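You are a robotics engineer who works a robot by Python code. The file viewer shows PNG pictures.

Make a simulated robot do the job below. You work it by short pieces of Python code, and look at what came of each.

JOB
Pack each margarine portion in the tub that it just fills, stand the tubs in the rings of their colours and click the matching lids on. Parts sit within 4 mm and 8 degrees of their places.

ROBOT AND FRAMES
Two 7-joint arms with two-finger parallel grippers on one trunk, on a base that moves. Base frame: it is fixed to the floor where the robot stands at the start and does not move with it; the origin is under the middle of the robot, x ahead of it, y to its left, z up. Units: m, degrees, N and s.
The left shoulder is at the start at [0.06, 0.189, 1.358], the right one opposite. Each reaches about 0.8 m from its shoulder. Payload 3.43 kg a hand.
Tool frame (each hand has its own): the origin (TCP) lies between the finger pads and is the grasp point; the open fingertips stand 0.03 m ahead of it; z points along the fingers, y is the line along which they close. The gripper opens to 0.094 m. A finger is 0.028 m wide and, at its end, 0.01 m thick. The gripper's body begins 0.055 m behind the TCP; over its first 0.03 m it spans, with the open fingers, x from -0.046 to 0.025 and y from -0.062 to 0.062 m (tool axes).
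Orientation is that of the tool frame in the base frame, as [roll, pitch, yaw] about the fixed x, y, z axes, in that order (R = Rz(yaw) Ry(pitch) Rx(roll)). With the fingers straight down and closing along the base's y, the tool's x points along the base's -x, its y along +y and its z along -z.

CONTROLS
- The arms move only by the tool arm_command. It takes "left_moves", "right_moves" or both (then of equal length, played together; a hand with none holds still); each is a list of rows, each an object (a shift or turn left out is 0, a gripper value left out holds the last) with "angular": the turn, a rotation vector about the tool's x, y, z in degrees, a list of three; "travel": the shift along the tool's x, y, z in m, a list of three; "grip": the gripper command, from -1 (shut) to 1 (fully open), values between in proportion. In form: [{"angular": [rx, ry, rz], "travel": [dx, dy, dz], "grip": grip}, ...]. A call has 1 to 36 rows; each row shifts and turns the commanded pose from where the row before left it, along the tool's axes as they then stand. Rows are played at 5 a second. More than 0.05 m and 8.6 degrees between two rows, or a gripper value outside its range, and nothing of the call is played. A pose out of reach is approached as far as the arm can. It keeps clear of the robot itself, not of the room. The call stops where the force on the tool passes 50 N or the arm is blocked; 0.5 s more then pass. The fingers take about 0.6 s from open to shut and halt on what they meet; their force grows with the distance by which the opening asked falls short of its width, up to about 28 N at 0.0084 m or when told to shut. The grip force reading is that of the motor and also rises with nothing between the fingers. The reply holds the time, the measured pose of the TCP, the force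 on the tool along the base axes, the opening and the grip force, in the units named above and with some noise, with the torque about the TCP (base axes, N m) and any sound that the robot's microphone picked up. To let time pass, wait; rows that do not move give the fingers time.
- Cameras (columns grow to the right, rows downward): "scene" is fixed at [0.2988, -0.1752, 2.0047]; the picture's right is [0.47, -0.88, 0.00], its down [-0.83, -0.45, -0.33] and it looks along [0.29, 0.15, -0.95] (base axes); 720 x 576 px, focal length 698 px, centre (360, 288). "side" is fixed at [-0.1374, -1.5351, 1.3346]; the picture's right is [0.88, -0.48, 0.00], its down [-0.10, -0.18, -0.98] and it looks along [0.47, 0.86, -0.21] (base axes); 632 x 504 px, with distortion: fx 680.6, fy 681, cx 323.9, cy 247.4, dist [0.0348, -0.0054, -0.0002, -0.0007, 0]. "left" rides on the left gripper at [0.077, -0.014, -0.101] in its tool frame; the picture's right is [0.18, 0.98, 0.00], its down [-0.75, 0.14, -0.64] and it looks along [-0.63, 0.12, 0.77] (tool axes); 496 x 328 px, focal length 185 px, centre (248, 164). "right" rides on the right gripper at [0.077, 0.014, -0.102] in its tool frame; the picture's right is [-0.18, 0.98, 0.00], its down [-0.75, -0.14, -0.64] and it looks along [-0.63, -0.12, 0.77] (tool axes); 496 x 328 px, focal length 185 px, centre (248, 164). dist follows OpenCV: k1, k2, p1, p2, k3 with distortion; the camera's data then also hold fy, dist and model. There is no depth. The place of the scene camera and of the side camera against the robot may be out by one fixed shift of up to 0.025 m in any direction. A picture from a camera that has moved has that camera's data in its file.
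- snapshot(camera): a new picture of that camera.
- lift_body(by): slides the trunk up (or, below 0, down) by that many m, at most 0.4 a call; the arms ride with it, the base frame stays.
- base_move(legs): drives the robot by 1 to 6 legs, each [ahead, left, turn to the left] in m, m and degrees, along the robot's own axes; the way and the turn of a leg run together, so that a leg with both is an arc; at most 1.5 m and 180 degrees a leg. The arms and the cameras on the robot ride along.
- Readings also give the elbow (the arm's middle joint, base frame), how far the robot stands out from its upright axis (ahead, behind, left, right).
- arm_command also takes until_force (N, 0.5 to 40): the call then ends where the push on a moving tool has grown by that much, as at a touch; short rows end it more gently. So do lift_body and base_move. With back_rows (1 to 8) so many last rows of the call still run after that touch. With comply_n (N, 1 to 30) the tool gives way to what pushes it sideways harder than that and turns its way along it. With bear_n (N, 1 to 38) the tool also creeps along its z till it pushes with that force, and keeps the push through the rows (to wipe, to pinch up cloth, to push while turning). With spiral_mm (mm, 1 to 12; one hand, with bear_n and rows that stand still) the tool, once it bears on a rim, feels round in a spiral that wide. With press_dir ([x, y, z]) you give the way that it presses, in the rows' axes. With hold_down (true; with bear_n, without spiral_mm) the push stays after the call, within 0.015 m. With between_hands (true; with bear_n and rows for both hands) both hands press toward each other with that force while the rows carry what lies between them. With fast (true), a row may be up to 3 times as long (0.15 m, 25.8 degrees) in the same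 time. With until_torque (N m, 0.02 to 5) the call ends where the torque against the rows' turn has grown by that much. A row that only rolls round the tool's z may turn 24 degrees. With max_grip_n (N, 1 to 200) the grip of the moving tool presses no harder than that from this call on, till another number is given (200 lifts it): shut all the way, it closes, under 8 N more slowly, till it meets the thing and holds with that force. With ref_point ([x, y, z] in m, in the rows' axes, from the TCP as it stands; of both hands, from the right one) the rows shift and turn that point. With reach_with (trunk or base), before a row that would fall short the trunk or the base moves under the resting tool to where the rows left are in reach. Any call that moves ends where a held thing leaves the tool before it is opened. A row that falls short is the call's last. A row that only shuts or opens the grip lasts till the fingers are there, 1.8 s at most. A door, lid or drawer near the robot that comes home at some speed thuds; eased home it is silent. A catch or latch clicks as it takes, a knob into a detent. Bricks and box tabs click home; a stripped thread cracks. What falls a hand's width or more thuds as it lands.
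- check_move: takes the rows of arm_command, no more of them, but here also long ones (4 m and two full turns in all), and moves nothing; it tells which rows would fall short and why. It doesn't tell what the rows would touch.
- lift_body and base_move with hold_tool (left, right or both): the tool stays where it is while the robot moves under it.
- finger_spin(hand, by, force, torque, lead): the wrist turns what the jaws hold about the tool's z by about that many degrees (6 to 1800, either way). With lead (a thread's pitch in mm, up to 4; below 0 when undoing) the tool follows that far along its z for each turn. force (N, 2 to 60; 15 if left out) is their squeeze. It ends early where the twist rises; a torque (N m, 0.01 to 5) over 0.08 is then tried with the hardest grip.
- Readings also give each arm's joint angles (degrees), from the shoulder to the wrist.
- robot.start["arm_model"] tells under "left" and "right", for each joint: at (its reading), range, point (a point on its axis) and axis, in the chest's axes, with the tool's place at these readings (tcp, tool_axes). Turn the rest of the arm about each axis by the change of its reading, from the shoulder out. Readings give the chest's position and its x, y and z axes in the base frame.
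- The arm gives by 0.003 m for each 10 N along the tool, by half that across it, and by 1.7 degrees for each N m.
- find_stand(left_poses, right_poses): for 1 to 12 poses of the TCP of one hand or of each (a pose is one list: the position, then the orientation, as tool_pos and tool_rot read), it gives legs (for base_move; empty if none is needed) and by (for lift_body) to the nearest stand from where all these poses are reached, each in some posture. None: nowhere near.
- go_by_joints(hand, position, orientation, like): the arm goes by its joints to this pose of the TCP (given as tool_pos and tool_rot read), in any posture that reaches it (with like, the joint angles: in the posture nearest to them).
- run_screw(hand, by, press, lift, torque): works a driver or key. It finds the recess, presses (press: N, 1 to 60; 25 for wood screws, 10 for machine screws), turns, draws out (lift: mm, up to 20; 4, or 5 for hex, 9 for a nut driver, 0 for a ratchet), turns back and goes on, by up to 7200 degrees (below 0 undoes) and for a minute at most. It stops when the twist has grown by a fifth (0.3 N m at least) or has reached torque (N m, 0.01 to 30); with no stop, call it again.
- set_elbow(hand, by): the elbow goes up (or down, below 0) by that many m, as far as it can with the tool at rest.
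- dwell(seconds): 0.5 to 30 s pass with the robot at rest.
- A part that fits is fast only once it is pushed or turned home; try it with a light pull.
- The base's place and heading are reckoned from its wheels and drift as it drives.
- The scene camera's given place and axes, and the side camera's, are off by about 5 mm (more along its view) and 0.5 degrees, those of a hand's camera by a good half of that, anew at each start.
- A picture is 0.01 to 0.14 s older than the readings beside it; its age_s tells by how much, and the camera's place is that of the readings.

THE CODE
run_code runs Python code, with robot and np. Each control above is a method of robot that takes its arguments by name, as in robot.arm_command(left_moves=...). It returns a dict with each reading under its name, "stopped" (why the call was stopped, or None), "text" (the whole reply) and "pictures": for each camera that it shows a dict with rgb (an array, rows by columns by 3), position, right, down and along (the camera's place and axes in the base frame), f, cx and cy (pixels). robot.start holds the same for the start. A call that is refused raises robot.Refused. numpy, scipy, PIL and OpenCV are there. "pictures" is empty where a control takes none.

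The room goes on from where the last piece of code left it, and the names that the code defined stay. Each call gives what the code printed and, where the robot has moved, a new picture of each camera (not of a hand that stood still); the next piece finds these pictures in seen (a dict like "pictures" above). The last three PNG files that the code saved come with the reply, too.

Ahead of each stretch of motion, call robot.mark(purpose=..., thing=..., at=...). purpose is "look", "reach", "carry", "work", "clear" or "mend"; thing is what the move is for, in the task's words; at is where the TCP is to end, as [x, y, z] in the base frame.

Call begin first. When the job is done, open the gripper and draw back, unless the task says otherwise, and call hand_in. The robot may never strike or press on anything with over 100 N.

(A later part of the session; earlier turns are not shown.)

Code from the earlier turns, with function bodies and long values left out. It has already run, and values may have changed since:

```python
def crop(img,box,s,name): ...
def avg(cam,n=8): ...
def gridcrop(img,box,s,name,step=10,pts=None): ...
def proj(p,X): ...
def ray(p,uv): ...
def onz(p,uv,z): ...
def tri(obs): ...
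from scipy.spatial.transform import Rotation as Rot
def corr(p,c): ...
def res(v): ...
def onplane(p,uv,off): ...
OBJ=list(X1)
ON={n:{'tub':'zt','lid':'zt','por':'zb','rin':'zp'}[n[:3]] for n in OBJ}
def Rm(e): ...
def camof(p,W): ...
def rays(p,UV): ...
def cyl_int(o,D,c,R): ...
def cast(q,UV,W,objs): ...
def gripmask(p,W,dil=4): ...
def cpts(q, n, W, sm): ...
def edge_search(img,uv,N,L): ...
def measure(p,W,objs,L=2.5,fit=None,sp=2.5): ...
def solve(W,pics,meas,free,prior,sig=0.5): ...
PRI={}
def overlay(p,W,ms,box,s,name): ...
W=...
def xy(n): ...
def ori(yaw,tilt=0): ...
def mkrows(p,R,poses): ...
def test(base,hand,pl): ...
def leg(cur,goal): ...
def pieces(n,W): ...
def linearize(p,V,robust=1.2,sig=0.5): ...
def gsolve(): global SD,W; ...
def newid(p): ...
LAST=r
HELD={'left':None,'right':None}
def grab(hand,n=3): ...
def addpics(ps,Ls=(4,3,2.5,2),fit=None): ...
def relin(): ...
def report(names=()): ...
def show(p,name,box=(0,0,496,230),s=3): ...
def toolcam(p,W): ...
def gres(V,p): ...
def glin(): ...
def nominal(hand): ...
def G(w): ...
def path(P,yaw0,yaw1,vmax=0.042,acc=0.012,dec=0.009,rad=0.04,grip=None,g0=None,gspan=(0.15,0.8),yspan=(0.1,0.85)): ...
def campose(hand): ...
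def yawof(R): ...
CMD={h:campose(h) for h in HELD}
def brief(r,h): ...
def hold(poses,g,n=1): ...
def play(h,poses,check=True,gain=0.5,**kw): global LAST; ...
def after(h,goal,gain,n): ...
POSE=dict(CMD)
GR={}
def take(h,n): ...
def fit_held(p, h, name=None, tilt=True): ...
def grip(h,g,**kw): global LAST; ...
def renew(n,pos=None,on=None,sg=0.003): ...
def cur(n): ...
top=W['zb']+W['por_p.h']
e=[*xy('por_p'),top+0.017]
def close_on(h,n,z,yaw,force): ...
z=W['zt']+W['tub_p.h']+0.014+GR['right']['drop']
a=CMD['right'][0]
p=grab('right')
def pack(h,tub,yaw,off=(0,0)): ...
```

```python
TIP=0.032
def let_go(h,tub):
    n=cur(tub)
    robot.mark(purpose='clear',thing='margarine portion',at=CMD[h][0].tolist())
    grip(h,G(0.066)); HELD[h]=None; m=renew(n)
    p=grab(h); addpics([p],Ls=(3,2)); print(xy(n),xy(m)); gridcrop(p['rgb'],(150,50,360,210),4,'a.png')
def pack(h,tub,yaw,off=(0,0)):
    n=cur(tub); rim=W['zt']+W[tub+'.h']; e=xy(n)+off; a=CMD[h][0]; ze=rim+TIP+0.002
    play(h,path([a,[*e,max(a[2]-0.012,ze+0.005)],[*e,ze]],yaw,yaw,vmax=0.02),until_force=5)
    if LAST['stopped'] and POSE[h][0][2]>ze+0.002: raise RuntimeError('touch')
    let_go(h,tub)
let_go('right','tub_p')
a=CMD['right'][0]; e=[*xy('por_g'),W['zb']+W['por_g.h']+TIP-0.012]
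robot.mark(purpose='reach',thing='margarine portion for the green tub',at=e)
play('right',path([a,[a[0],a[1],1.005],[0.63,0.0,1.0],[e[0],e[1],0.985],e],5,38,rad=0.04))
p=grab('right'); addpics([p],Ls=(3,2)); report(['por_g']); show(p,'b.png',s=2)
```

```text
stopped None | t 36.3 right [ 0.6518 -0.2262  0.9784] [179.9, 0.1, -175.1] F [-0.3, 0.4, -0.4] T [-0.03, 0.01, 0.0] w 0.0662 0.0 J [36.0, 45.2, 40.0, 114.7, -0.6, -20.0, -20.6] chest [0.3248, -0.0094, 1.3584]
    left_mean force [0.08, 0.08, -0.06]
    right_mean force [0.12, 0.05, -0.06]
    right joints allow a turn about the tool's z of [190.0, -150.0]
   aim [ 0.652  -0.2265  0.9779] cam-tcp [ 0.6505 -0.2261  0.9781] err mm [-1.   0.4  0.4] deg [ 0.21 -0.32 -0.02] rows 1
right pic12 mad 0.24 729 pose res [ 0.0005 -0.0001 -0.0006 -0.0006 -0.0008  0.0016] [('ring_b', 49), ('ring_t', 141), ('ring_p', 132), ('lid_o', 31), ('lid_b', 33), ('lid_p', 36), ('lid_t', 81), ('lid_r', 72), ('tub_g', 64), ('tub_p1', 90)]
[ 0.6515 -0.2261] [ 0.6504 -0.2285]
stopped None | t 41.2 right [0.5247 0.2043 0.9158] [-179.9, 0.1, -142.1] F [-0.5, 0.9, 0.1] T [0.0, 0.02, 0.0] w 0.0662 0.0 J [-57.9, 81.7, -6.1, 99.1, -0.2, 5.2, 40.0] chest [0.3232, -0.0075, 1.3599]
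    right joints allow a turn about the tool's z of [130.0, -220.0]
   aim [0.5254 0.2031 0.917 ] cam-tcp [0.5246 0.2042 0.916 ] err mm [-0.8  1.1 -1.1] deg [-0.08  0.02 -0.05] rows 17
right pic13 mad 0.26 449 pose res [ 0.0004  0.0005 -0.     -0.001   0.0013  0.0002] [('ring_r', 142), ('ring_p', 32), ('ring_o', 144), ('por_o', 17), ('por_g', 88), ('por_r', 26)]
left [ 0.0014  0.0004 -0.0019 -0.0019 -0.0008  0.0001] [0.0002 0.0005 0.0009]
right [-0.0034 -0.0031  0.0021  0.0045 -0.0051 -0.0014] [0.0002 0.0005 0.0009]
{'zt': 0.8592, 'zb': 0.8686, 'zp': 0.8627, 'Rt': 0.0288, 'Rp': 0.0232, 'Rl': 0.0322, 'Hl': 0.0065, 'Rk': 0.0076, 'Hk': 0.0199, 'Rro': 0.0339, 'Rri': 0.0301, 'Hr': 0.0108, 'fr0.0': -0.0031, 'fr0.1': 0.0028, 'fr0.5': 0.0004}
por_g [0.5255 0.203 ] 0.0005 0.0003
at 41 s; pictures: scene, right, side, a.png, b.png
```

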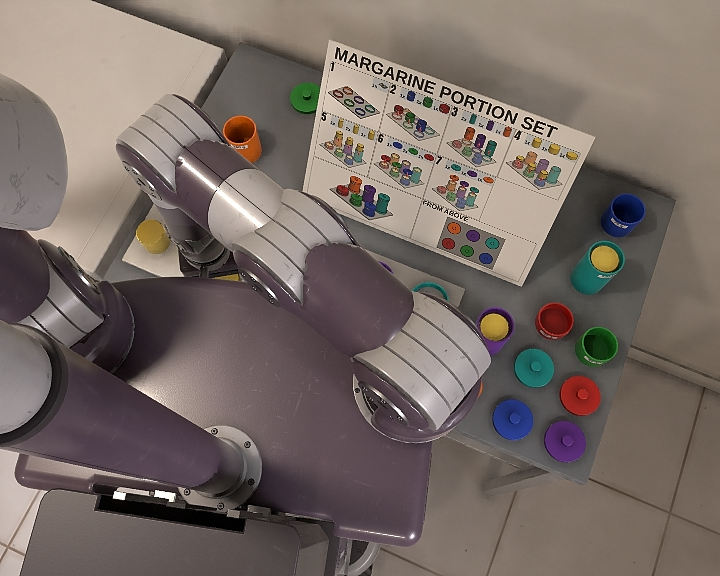

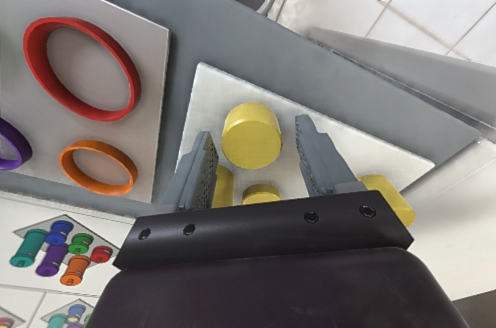

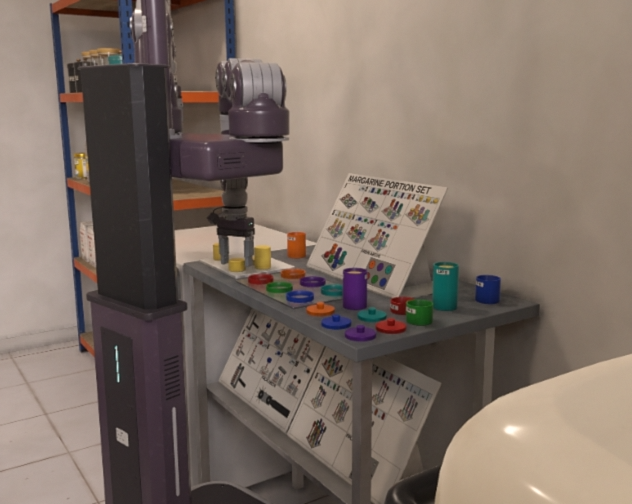

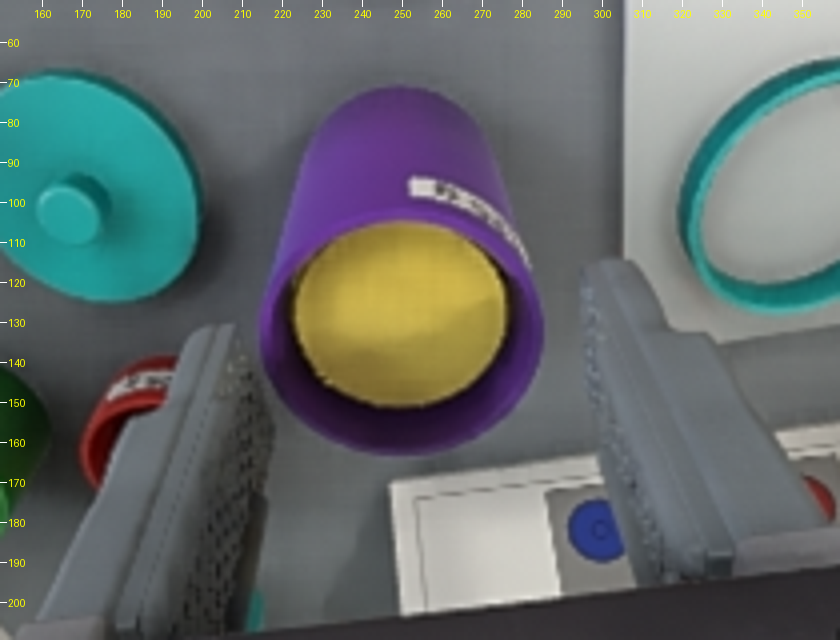

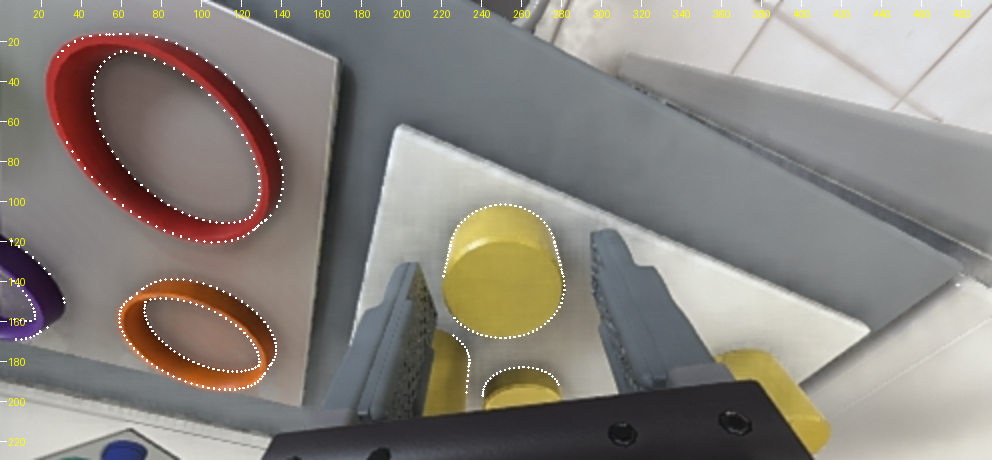

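```python
close_on('right','por_g',W['zb']+W['por_g.h']+TIP-0.012,38,12)
d=GR['right']['drop']; a=CMD['right'][0]; e=xy('tub_g'); z=0.965+d; zh=W['zt']+W['tub_g.h']+0.012+d
robot.mark(purpose='carry',thing='margarine portion into the green tub',at=[*e,W['zt']+W['tub_g.h']+0.034])
play('right',path([a,[a[0],a[1],z-0.01],[0.65,-0.05,z],[*e,z],[*e,zh]],38,0,rad=0.04,yspan=(0.15,0.85)))
p=grab('right'); addpics([p],Ls=(3,2)); print(xy('tub_g')); fit_held(p,'right','a.png',tilt=False)
gridcrop(grab('side')['rgb'],(370,240,480,340),7,'b.png')
```

```text
stopped None | t 42.8 right [0.526  0.2018 0.9176] [-179.7, 0.1, -142.1] F [1.6, -0.7, 3.6] T [-0.03, 0.0, -0.02] w 0.0459 10.3 J [-57.7, 81.4, -5.9, 99.4, -3.0, 5.1, 42.7] chest [0.3232, -0.0074, 1.3599]
    right joints allow a turn about the tool's z of [130.0, -220.0]
   aim [0.5255 0.203  0.9167] cam-tcp [0.5258 0.2036 0.9173] err mm [ 0.4 -0.1  0.7] deg [-0.26 -0.19 -0.11] rows 2
holding por_g {'n': 'por_g', 'drop': np.float64(0.048806544943295394)}
stopped None | t 48.3 right [ 0.7188 -0.393   0.9577] [179.9, 0.0, -179.9] F [-0.3, 1.0, -0.3] T [0.0, -0.02, 0.02] w 0.0459 10.8 J [59.2, 69.2, 2.1, 106.6, 1.0, 2.1, -40.6] chest [0.3239, -0.0103, 1.3573]
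    right joints allow a turn about the tool's z of [230.0, -140.0]
   aim [ 0.7165 -0.3928  0.9601] cam-tcp [ 0.7183 -0.3922  0.958 ] err mm [ 2.   0.3 -2.2] deg [0.11 0.07 0.19] rows 22
right pic14 mad 0.16 212 pose res [ 0.0002 -0.0006  0.0003  0.0006 -0.0007  0.0005] [('lid_t', 37), ('lid_r', 37), ('tub_r', 60), ('tub_g', 54), ('tub_p1', 24)]
[ 0.7166 -0.3927]
held: bottom offset mm [ 1.4  0.3 47.4] expected drop 48.8 lean [0. 0.] n 58 mad 0.31
at 48 s; pictures: scene, right, side, a.png, b.png
```

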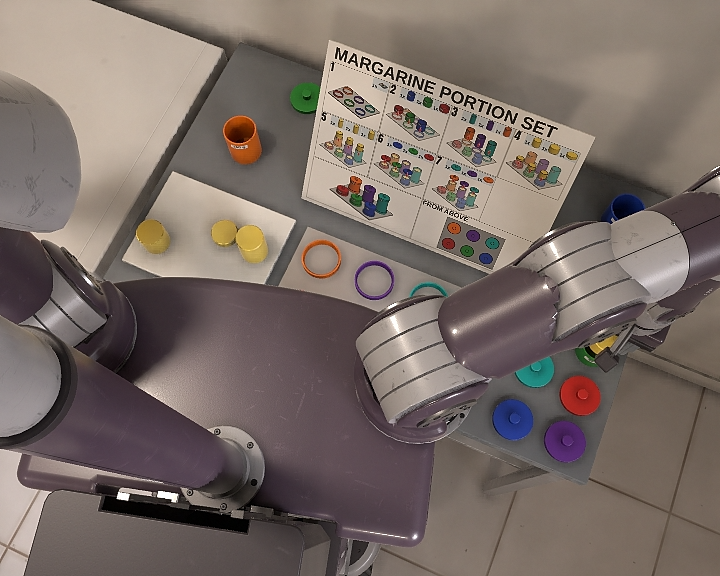

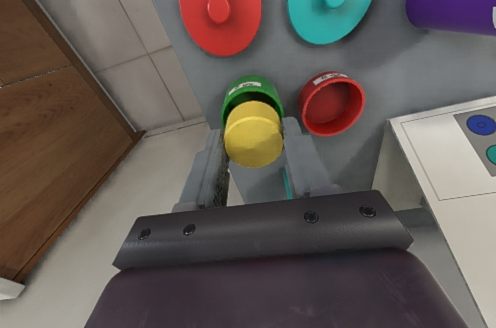

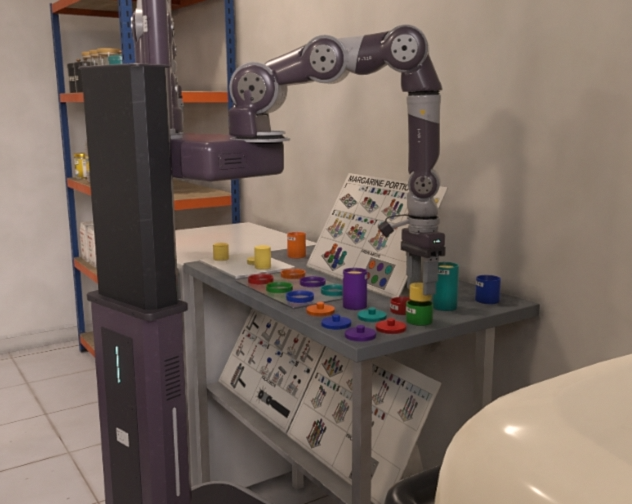

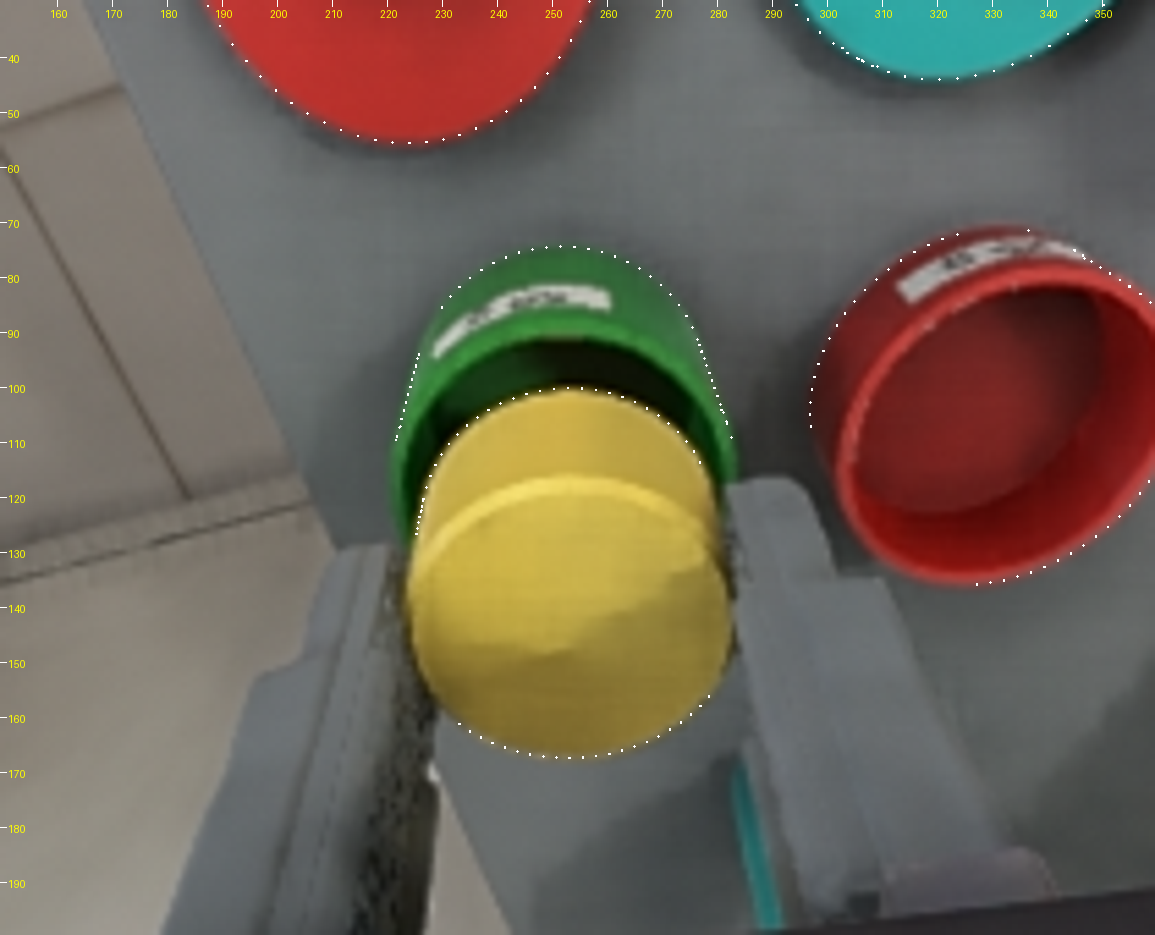

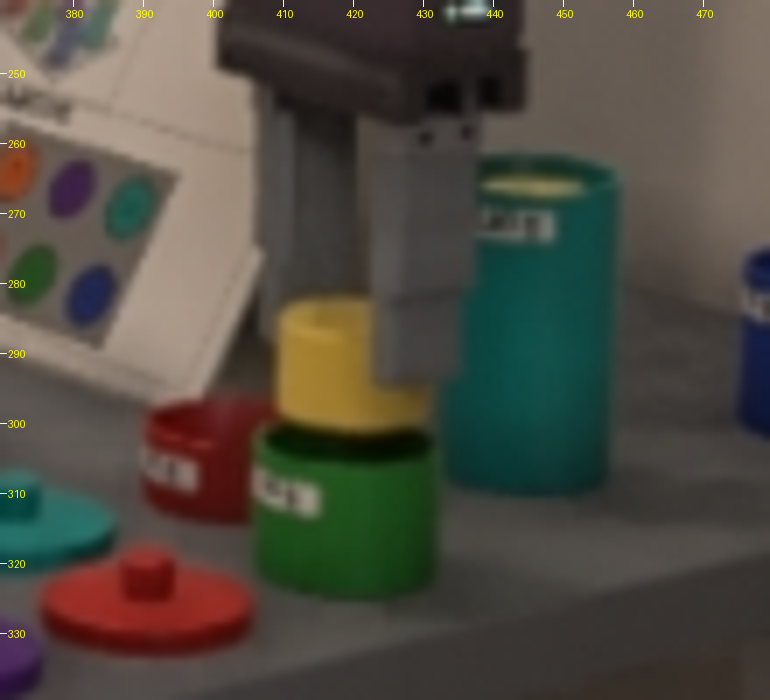

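```python
pack('right','tub_g',0,(0.0003,-0.0002))
a=CMD['right'][0]; e=[*xy('por_r'),W['zb']+W['por_r.h']+0.0245]
robot.mark(purpose='reach',thing='flat margarine portion for the red tub',at=e)
play('right',path([a,[a[0],a[1],1.005],[0.665,-0.05,1.0],[e[0],e[1],0.995],e],0,65,rad=0.035))
p=grab('right'); addpics([p],Ls=(3,2)); print(xy('por_r')); show(p,'b.png',s=2)
```

```text
stopped None | t 49.8 right [ 0.7171 -0.3948  0.9329] [179.9, -0.1, -179.9] F [-0.9, 0.7, -0.8] T [0.04, 0.03, -0.04] w 0.0459 10.0 J [59.4, 73.4, 2.9, 102.7, 2.2, 1.1, -41.9] chest [0.324, -0.0104, 1.3573]
    right joints allow a turn about the tool's z of [360.0, -290.0]
   aim [ 0.7169 -0.3929  0.9329] cam-tcp [ 0.7176 -0.3934  0.9332] err mm [ 0.5 -1.   0.2] deg [0.12 0.03 0.15] rows 4
stopped None | t 50.3 right [ 0.7166 -0.3945  0.9331] [179.9, -0.1, -179.9] F [-0.4, -0.9, 0.0] T [-0.02, -0.01, 0.01] w 0.0661 0.1 J [59.5, 73.4, 2.8, 102.8, 2.0, 1.1, -41.8] chest [0.3239, -0.0103, 1.3573]
    left_mean force [0.14, 0.02, 0.29]
    right_mean force [-0.34, -0.19, -0.23]
    right joints allow a turn about the tool's z of [360.0, -290.0]
   aim [ 0.7171 -0.3934  0.933 ] cam-tcp [ 0.7171 -0.393   0.9334] err mm [-0.3 -0.2  0.3] deg [0.08 0.05 0.08] rows 1
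right pic15 mad 0.15 235 pose res [-0.0003 -0.0002 -0.0004  0.0015  0.0005  0.0001] [('lid_t', 39), ('lid_r', 39), ('tub_r', 48), ('tub_t1', 10), ('tub_p1', 20), ('tub_g1', 79)]
[ 0.7166 -0.3926] [ 0.7166 -0.3929]
stopped None | t 55.9 right [0.6025 0.2562 0.9066] [179.8, -0.1, -114.8] F [-0.6, -0.1, -0.3] T [0.0, -0.01, 0.0] w 0.0661 0.1 J [-49.6, 84.7, 1.1, 72.6, 0.6, 21.7, 3.7] chest [0.3242, -0.0075, 1.3586]
    right joints allow a turn about the tool's z of [170.0, -170.0]
   aim [0.6022 0.2563 0.9065] cam-tcp [0.6015 0.2573 0.907 ] err mm [-0.3  0.5  0.4] deg [-0.09  0.18  0.35] rows 23
right pic16 mad 0.19 206 pose res [ 0.0006 -0.0005 -0.0004  0.0002 -0.0005  0.0004] [('por_o', 95), ('por_b', 23), ('por_r', 71), ('lid_g', 17)]
[0.6014 0.256 ]
at 56 s; pictures: scene, right, side, a.png, b.png
```

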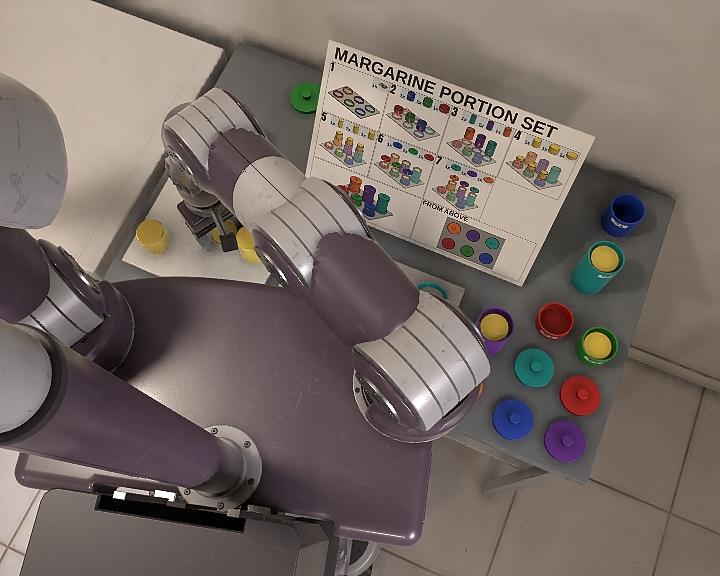

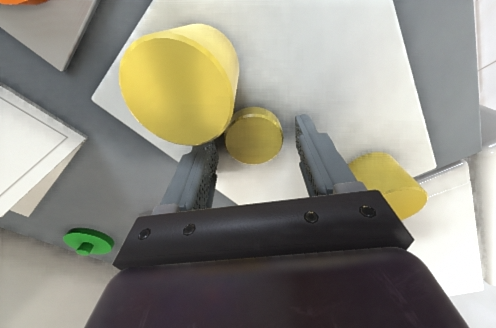

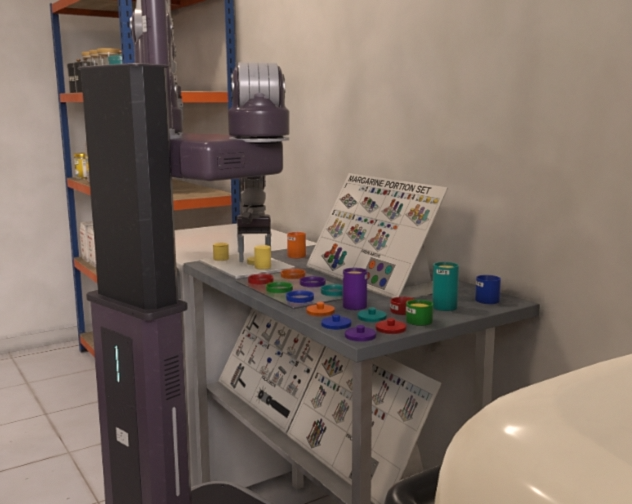

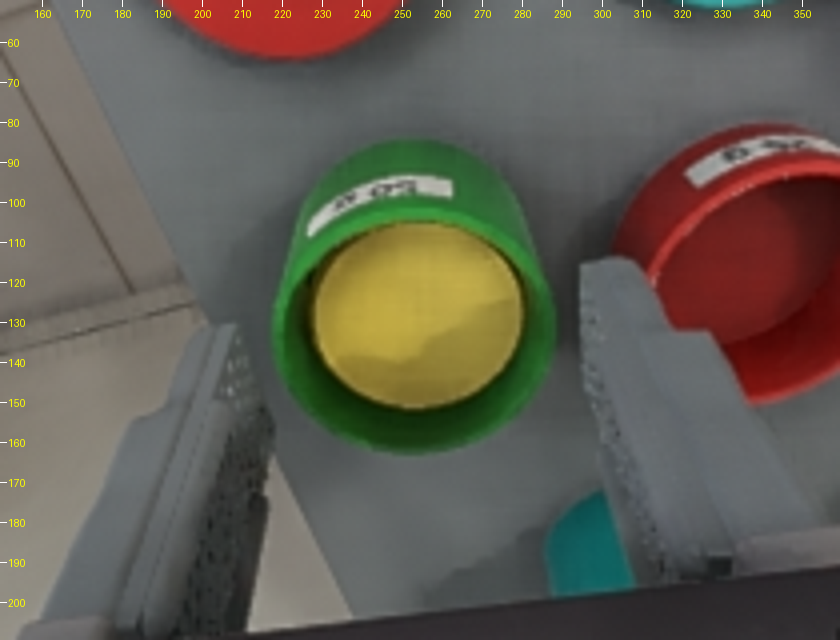

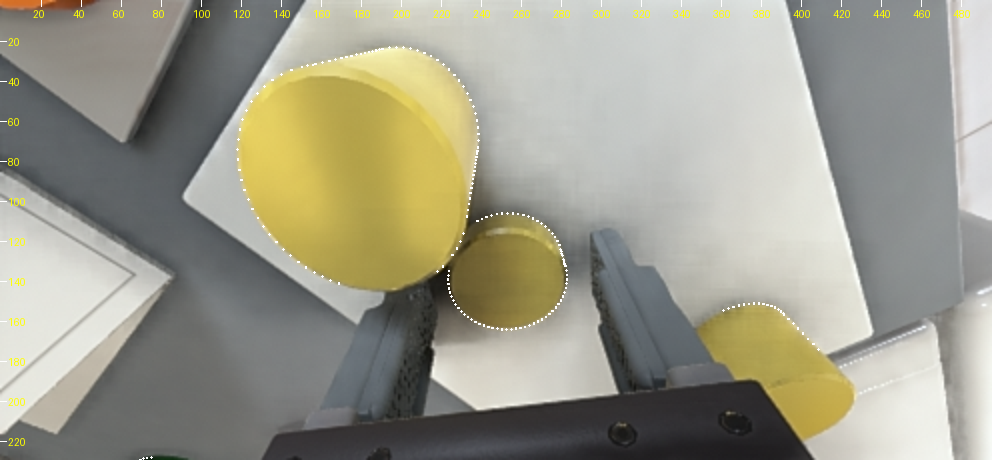

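```python
close_on('right','por_r',0.9052,65,12)
d=GR['right']['drop']; a=CMD['right'][0]; e=xy('tub_r'); z=0.965+d; zh=W['zt']+W['tub_r.h']+0.012+d
robot.mark(purpose='carry',thing='flat margarine portion into the red tub',at=[*e,W['zt']+W['tub_r.h']+0.033])
play('right',path([a,[a[0],a[1],z],[0.665,-0.05,z],[*e,z],[*e,zh]],65,0,rad=0.035,yspan=(0.15,0.85)))
p=grab('right'); addpics([p],Ls=(3,2)); print(xy('tub_r')); fit_held(p,'right','a.png',tilt=False)
gridcrop(grab('side')['rgb'],(350,240,460,340),7,'b.png')
```

```text
stopped None | t 57.7 right [0.6005 0.2552 0.904 ] [179.7, -0.1, -115.2] F [1.1, 0.0, 0.0] T [0.01, -0.03, 0.01] w 0.0451 10.8 J [-49.6, 84.8, 1.2, 72.6, 0.8, 21.3, 3.8] chest [0.3242, -0.0076, 1.3586]
    right joints allow a turn about the tool's z of [160.0, -170.0]
   aim [0.6014 0.256  0.9052] cam-tcp [0.601  0.2568 0.904 ] err mm [-0.7  0.2 -1.2] deg [-0.02  0.23 -0.17] rows 2
holding por_r {'n': 'por_r', 'drop': np.float64(0.03470365191917102)}
stopped None | t 62.9 right [ 0.7258 -0.3174  0.932 ] [-180.0, 0.1, -180.0] F [0.2, 1.1, -1.2] T [-0.02, -0.03, 0.0] w 0.0451 10.5 J [47.7, 65.7, 16.8, 102.3, -0.7, -5.0, -27.2] chest [0.3243, -0.0116, 1.3579]
    right joints allow a turn about the tool's z of [200.0, -300.0]
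   aim [ 0.7271 -0.315   0.9325] cam-tcp [ 0.726  -0.3164  0.9327] err mm [-1.2 -1.7 -0.1] deg [ 0.03 -0.06 -0.03] rows 22
right pic17 mad 0.16 231 pose res [-0.     -0.0002 -0.0005 -0.0006 -0.0015  0.0021] [('lid_t', 35), ('lid_r', 43), ('tub_r', 30), ('tub_t1', 17), ('tub_p1', 38), ('tub_g1', 68)]
[ 0.727  -0.3151]
held: bottom offset mm [ 0.4  0.5 34.8] expected drop 34.7 lean [ 0. -0.] n 46 mad 0.19
at 63 s; pictures: scene, right, side, a.png, b.png
```

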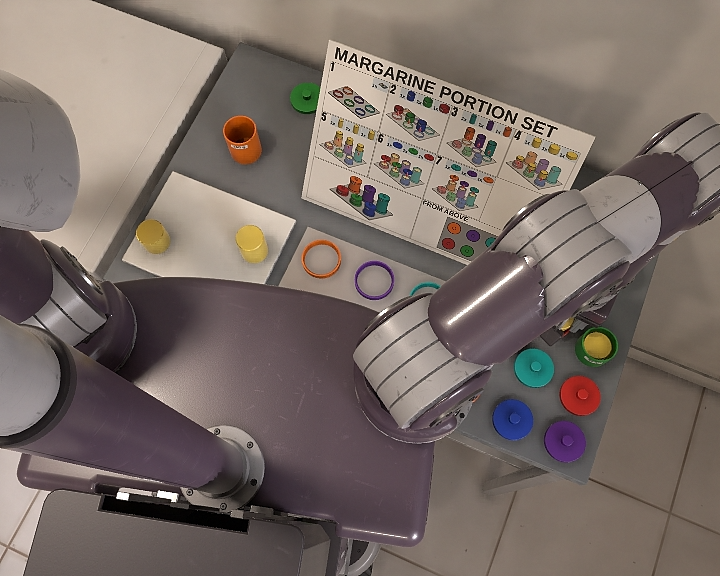

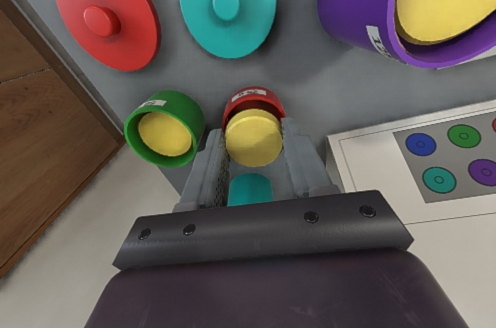

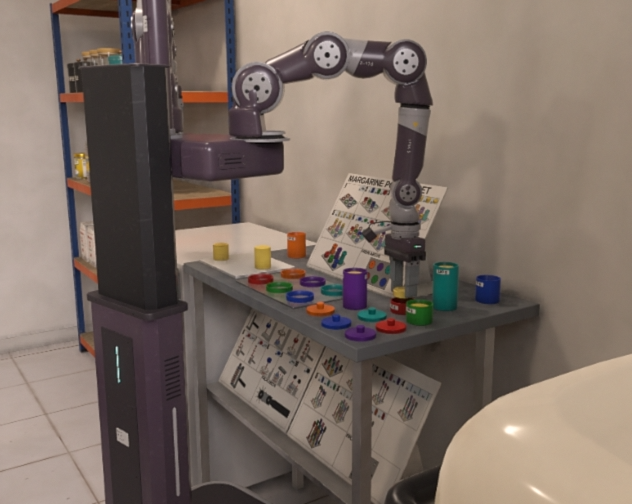

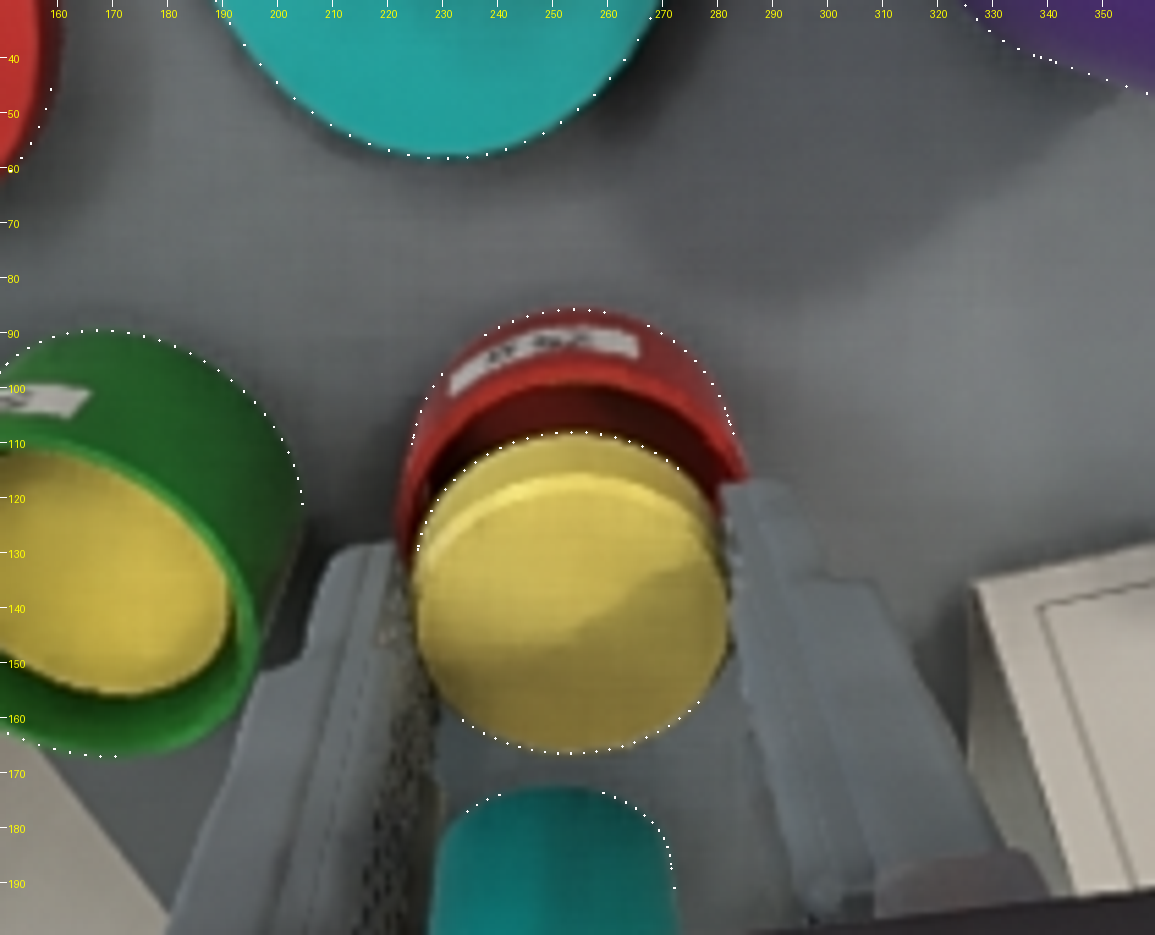

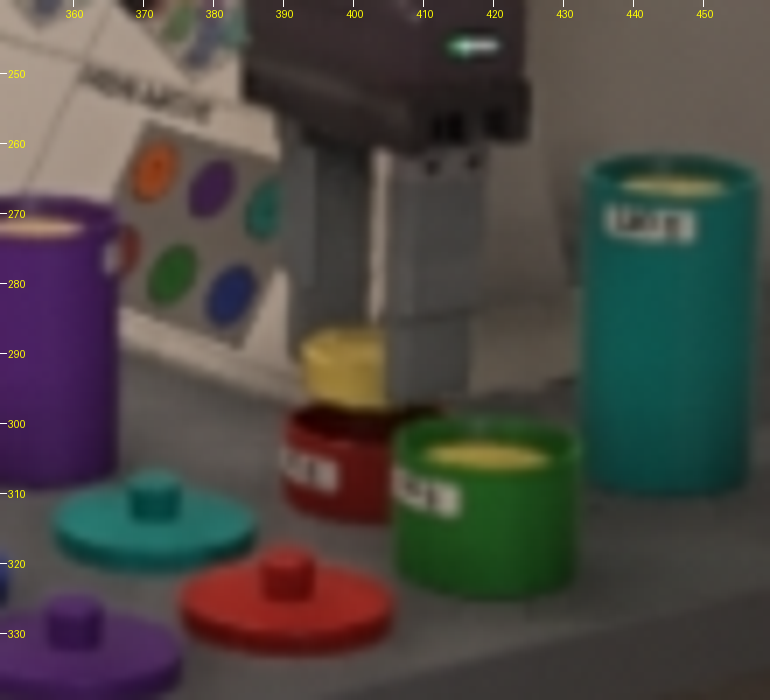

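```python
def let_go(h,tub,w=0.066):
    n=cur(tub)
    robot.mark(purpose='clear',thing='margarine portion',at=CMD[h][0].tolist())
    grip(h,G(w)); HELD[h]=None; m=renew(n)
    p=grab(h); addpics([p],Ls=(3,2)); print(xy(n),xy(m)); gridcrop(p['rgb'],(150,50,360,210),4,'a.png')
rim=W['zt']+W['tub_r.h']; e=xy('tub_r')+[0.0003,0]; a=CMD['right'][0]; print(rim)
play('right',path([a,[*e,a[2]-0.005],[*e,rim+0.0315]],0,0,vmax=0.005),until_force=3)
if POSE['right'][0][2]<rim+0.0332: let_go('right','tub_r',0.056)
gridcrop(grab('side')['rgb'],(350,260,460,340),7,'b.png')
```

```text
0.8858801590632767
stopped stopped in row 4 (right hand): the force on the tool changed by as much as was asked; the commanded pose now lies on the row's line, as far along as the tool got | t 64.6 right [ 0.7268 -0.3143  0.9178] [-180.0, 0.1, -180.0] F [-0.7, -0.2, -0.2] T [0.02, 0.0, 0.0] w 0.0451 10.8 J [47.4, 68.4, 17.0, 99.9, -0.6, -5.4, -27.0] chest [0.3244, -0.0116, 1.358]
    right joints allow a turn about the tool's z of [200.0, -300.0]
    stopped in row 4 (right hand) the force on the tool changed by as much as was asked; the commanded pose now lies on the row's line, as far along as the tool got
   aim [ 0.7273 -0.3151  0.9174] cam-tcp [ 0.7267 -0.3154  0.9169] err mm [-0.6  0.1 -0.1] deg [-0.01 -0.1   0.02] rows 4
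stopped None | t 65.2 right [ 0.727  -0.3147  0.9176] [-180.0, 0.0, -179.9] F [0.8, -1.2, 1.2] T [0.01, -0.02, 0.01] w 0.056 0.0 J [47.5, 68.5, 16.9, 99.7, -0.4, -5.2, -27.3] chest [0.3241, -0.0114, 1.358]
    left_mean force [0.18, -0.03, 0.0]
    right_mean force [-0.29, -0.13, 0.81]
    right joints allow a turn about the tool's z of [200.0, -300.0]
   aim [ 0.7268 -0.315   0.9173] cam-tcp [ 0.7269 -0.3158  0.9168] err mm [ 0.2 -0.4 -0.2] deg [-0.02  0.03  0.02] rows 1
right pic18 mad 0.12 252 pose res [ 0.0002  0.0002  0.0004  0.0002 -0.0007  0.0013] [('lid_t', 35), ('lid_r', 41), ('tub_t1', 25), ('tub_p1', 34), ('tub_g1', 64), ('tub_r1', 53)]
[ 0.727  -0.3151] [ 0.7266 -0.3153]
at 65 s; pictures: scene, right, side, a.png, b.png
```

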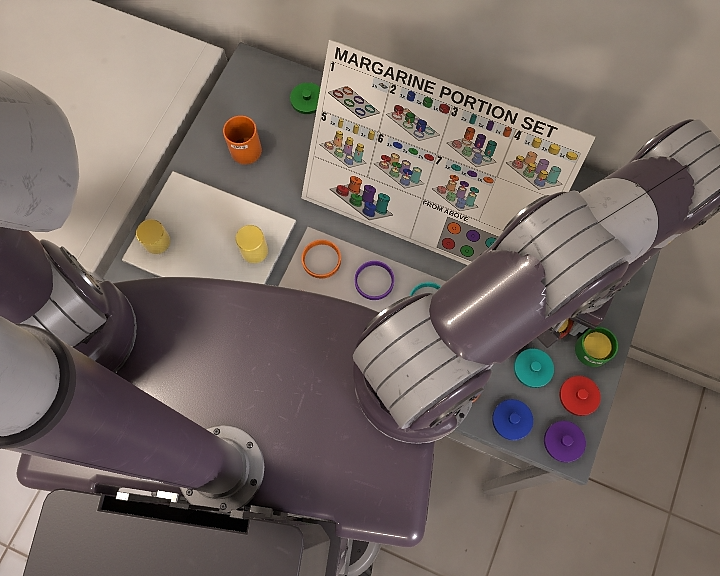

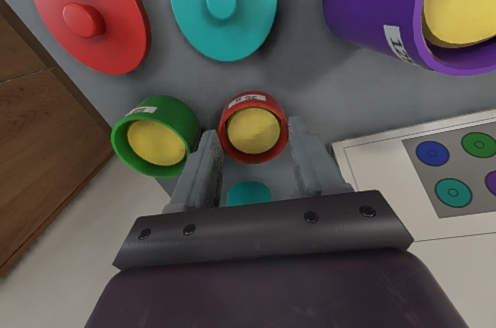

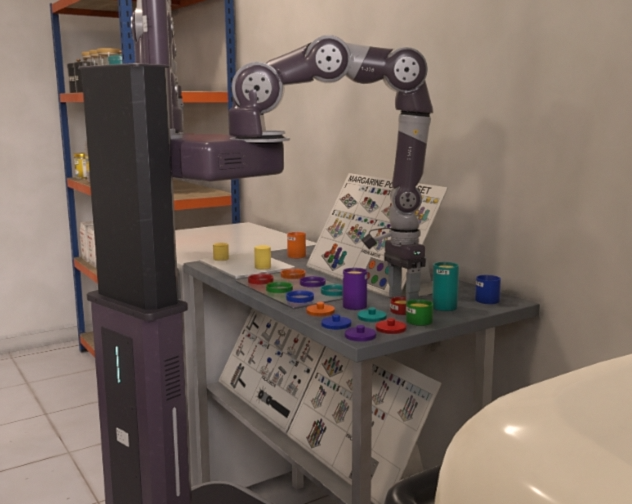

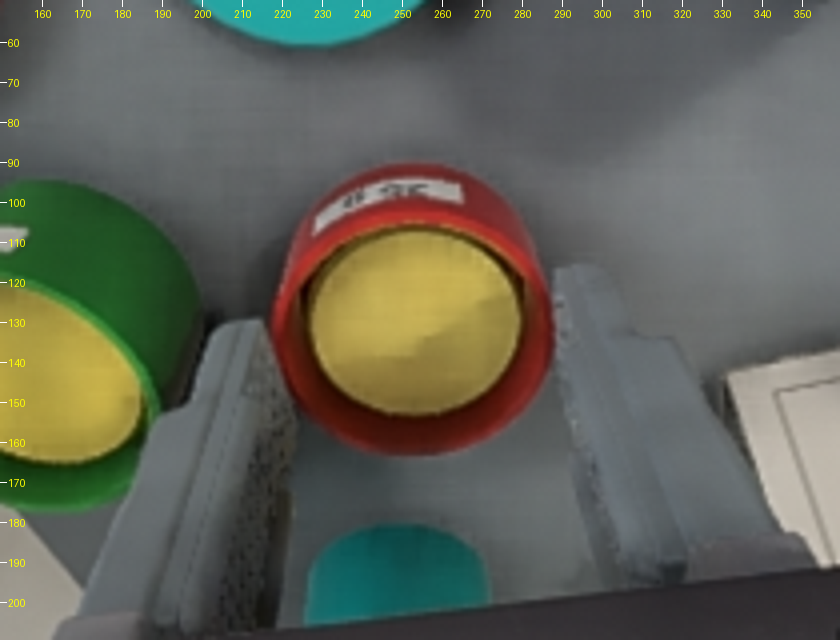

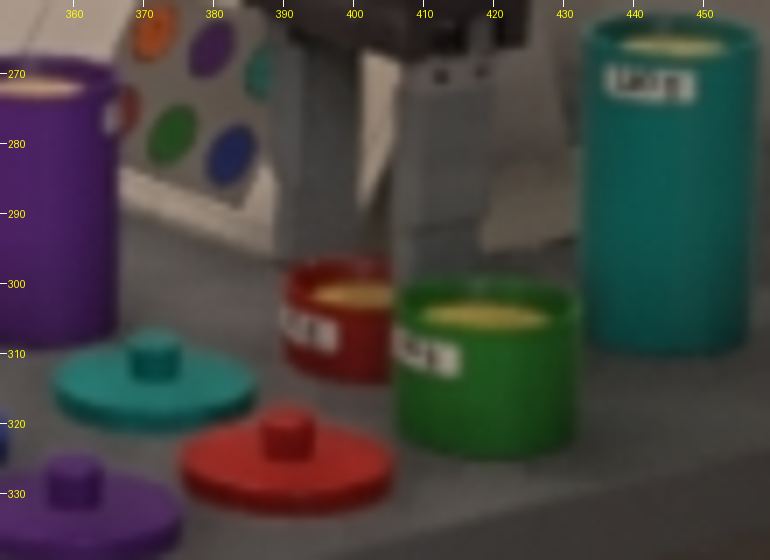

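```python
TIP=0.0315
a=CMD['right'][0]; e=[*xy('por_b'),W['zb']+W['por_b.h']+TIP-0.013]
robot.mark(purpose='reach',thing='margarine portion for the blue tub',at=e)
play('right',path([a,[a[0],a[1],1.005],[0.665,-0.05,1.0],[e[0],e[1],0.99],e],0,50,rad=0.035,grip=G(0.066),g0=G(0.056)))
p=grab('right'); addpics([p],Ls=(3,2)); print(xy('por_b')); show(p,'b.png',s=2)
```

```text
stopped None | t 71.0 right [0.5349 0.3584 0.931 ] [-179.9, -0.1, -130.2] F [-0.1, 0.7, -0.5] T [-0.02, -0.01, 0.0] w 0.0652 0.1 J [-60.2, 94.7, -3.2, 44.0, 0.0, 44.4, 30.3] chest [0.3232, -0.0071, 1.3592]
    right joints allow a turn about the tool's z of [140.0, -200.0]
   aim [0.5336 0.3558 0.9316] cam-tcp [0.5362 0.3584 0.9326] err mm [2.  2.6 0.4] deg [ 0.02 -0.08 -0.28] rows 24
right pic19 mad 0.19 186 pose res [-0.0002 -0.0012 -0.0002 -0.0011  0.0002  0.0001] [('tub_o', 12), ('por_o', 52), ('por_b', 98), ('lid_g', 24)]
[0.5336 0.356 ]
at 71 s; pictures: scene, right, side, b.png
```

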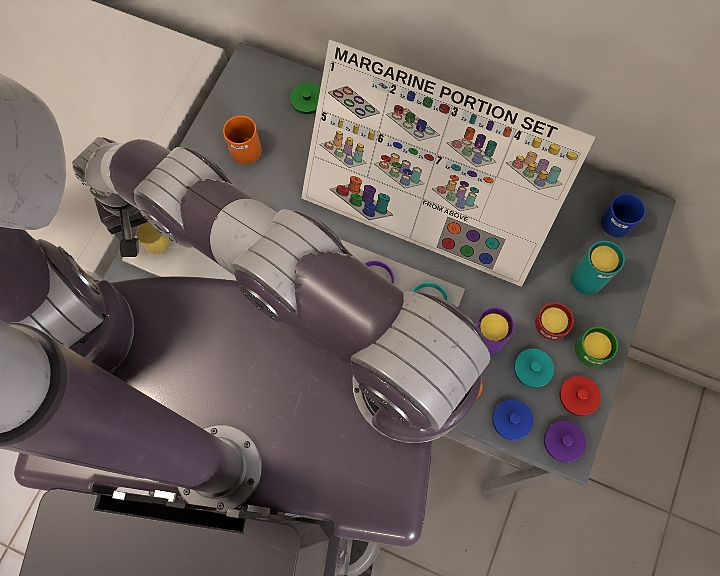

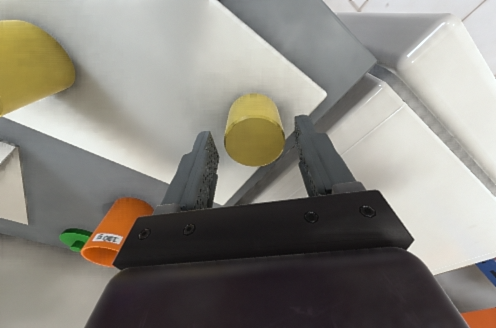

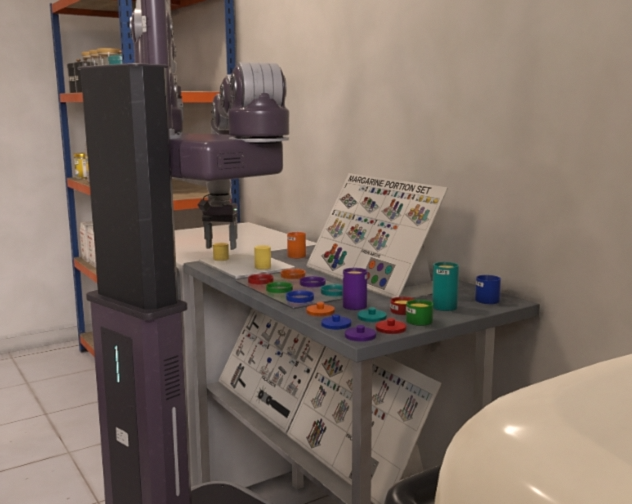

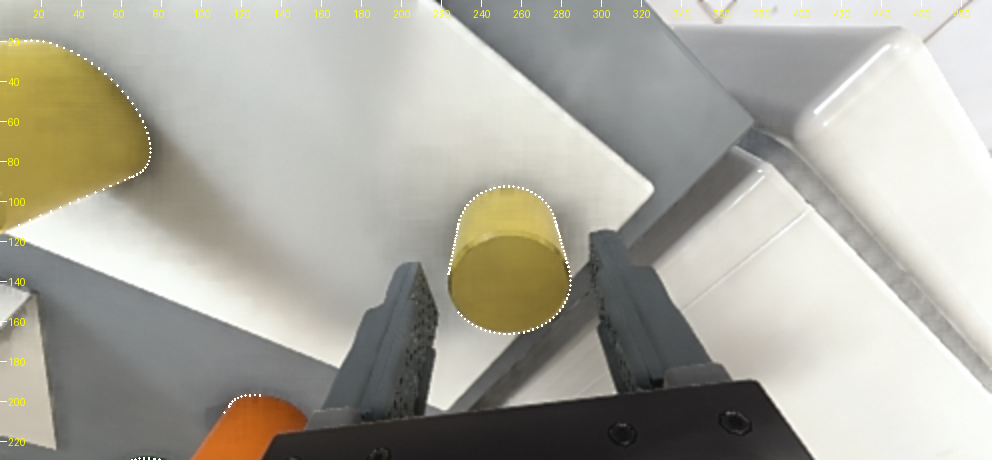

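```python
def refine(h,p,gain=0.7):
    q=camof(p,W); t=toolcam(nominal(h),W); A=np.stack([q[k] for k in['right','down','along']],1); B=np.stack([t[k] for k in['right','down','along']],1)
    R=Rot.from_matrix(A@B.T).as_matrix(); x=q['position']-R@t['position']; print('   refined tcp',x,'vs',POSE[h][0]); POSE[h]=(x,R)
    CMD[h]=(CMD[h][0]+gain*(x-CMD[h][0]),CMD[h][1])
def look(h,Ls=(3,2)):
    p=grab(h); addpics([p],Ls=Ls); refine(h,p); return p
refine('right',p)
close_on('right','por_b',W['zb']+W['por_b.h']+TIP-0.013,50,12)
d=GR['right']['drop']; a=CMD['right'][0]; e=xy('tub_b'); z=0.98+d; zh=W['zt']+W['tub_b.h']+0.013+d
robot.mark(purpose='carry',thing='margarine portion into the blue tub',at=[*e,W['zt']+W['tub_b.h']+0.033])
play('right',path([a,[a[0],a[1],z-0.025],[0.665,-0.03,z-0.005],[0.735,-0.345,z],[*e,z],[*e,zh]],50,0,rad=0.05,yspan=(0.12,0.65)))
p=look('right'); print(xy('tub_b')); fit_held(p,'right','a.png',tilt=False)
gridcrop(grab('side')['rgb'],(420,220,530,320),7,'b.png')
```

```text
refined tcp [0.5359 0.3571 0.9322] vs [0.5357 0.3584 0.932 ]
stopped None | t 72.5 right [0.5347 0.3548 0.9315] [179.9, 0.0, -130.1] F [-0.6, 0.8, 0.2] T [0.05, -0.03, 0.02] w 0.0459 10.4 J [-60.4, 94.0, -2.7, 44.9, 0.1, 43.6, 30.4] chest [0.3231, -0.0072, 1.3592]
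    right joints allow a turn about the tool's z of [140.0, -200.0]
   aim [0.5336 0.356  0.9315] cam-tcp [0.5335 0.355  0.9314] err mm [ 0.4 -1.1 -0.1] deg [-0.02  0.1  -0.22] rows 2
holding por_b {'n': 'por_b', 'drop': np.float64(0.06204049728197747)}
stopped None | t 79.3 right [ 0.9552 -0.3425  0.9878] [179.9, 0.0, 180.0] F [-0.4, 0.1, -0.3] T [0.02, -0.01, 0.0] w 0.046 10.5 J [38.8, 85.4, -2.7, 51.2, 0.1, 46.0, -19.0] chest [0.325, -0.0098, 1.3594]
    right joints allow a turn about the tool's z of [190.0, -150.0]
   aim [ 0.9542 -0.3432  0.9907] cam-tcp [ 0.9553 -0.3426  0.9898] err mm [ 1.1  0.7 -1.6] deg [-0.   -0.06  0.01] rows 29
right pic20 mad 0.09 49 pose res [ 0.0002 -0.0002 -0.0001 -0.0005 -0.0003 -0.0002] [('tub_b', 49)]
   refined tcp [ 0.9555 -0.3429  0.9897] vs [ 0.9553 -0.3426  0.989 ]
[ 0.954  -0.3432]
held: bottom offset mm [ 1.3  0.3 61.9] expected drop 62.0 lean [-0.  0.] n 65 mad 0.3
at 79 s; pictures: scene, right, side, a.png, b.png
```

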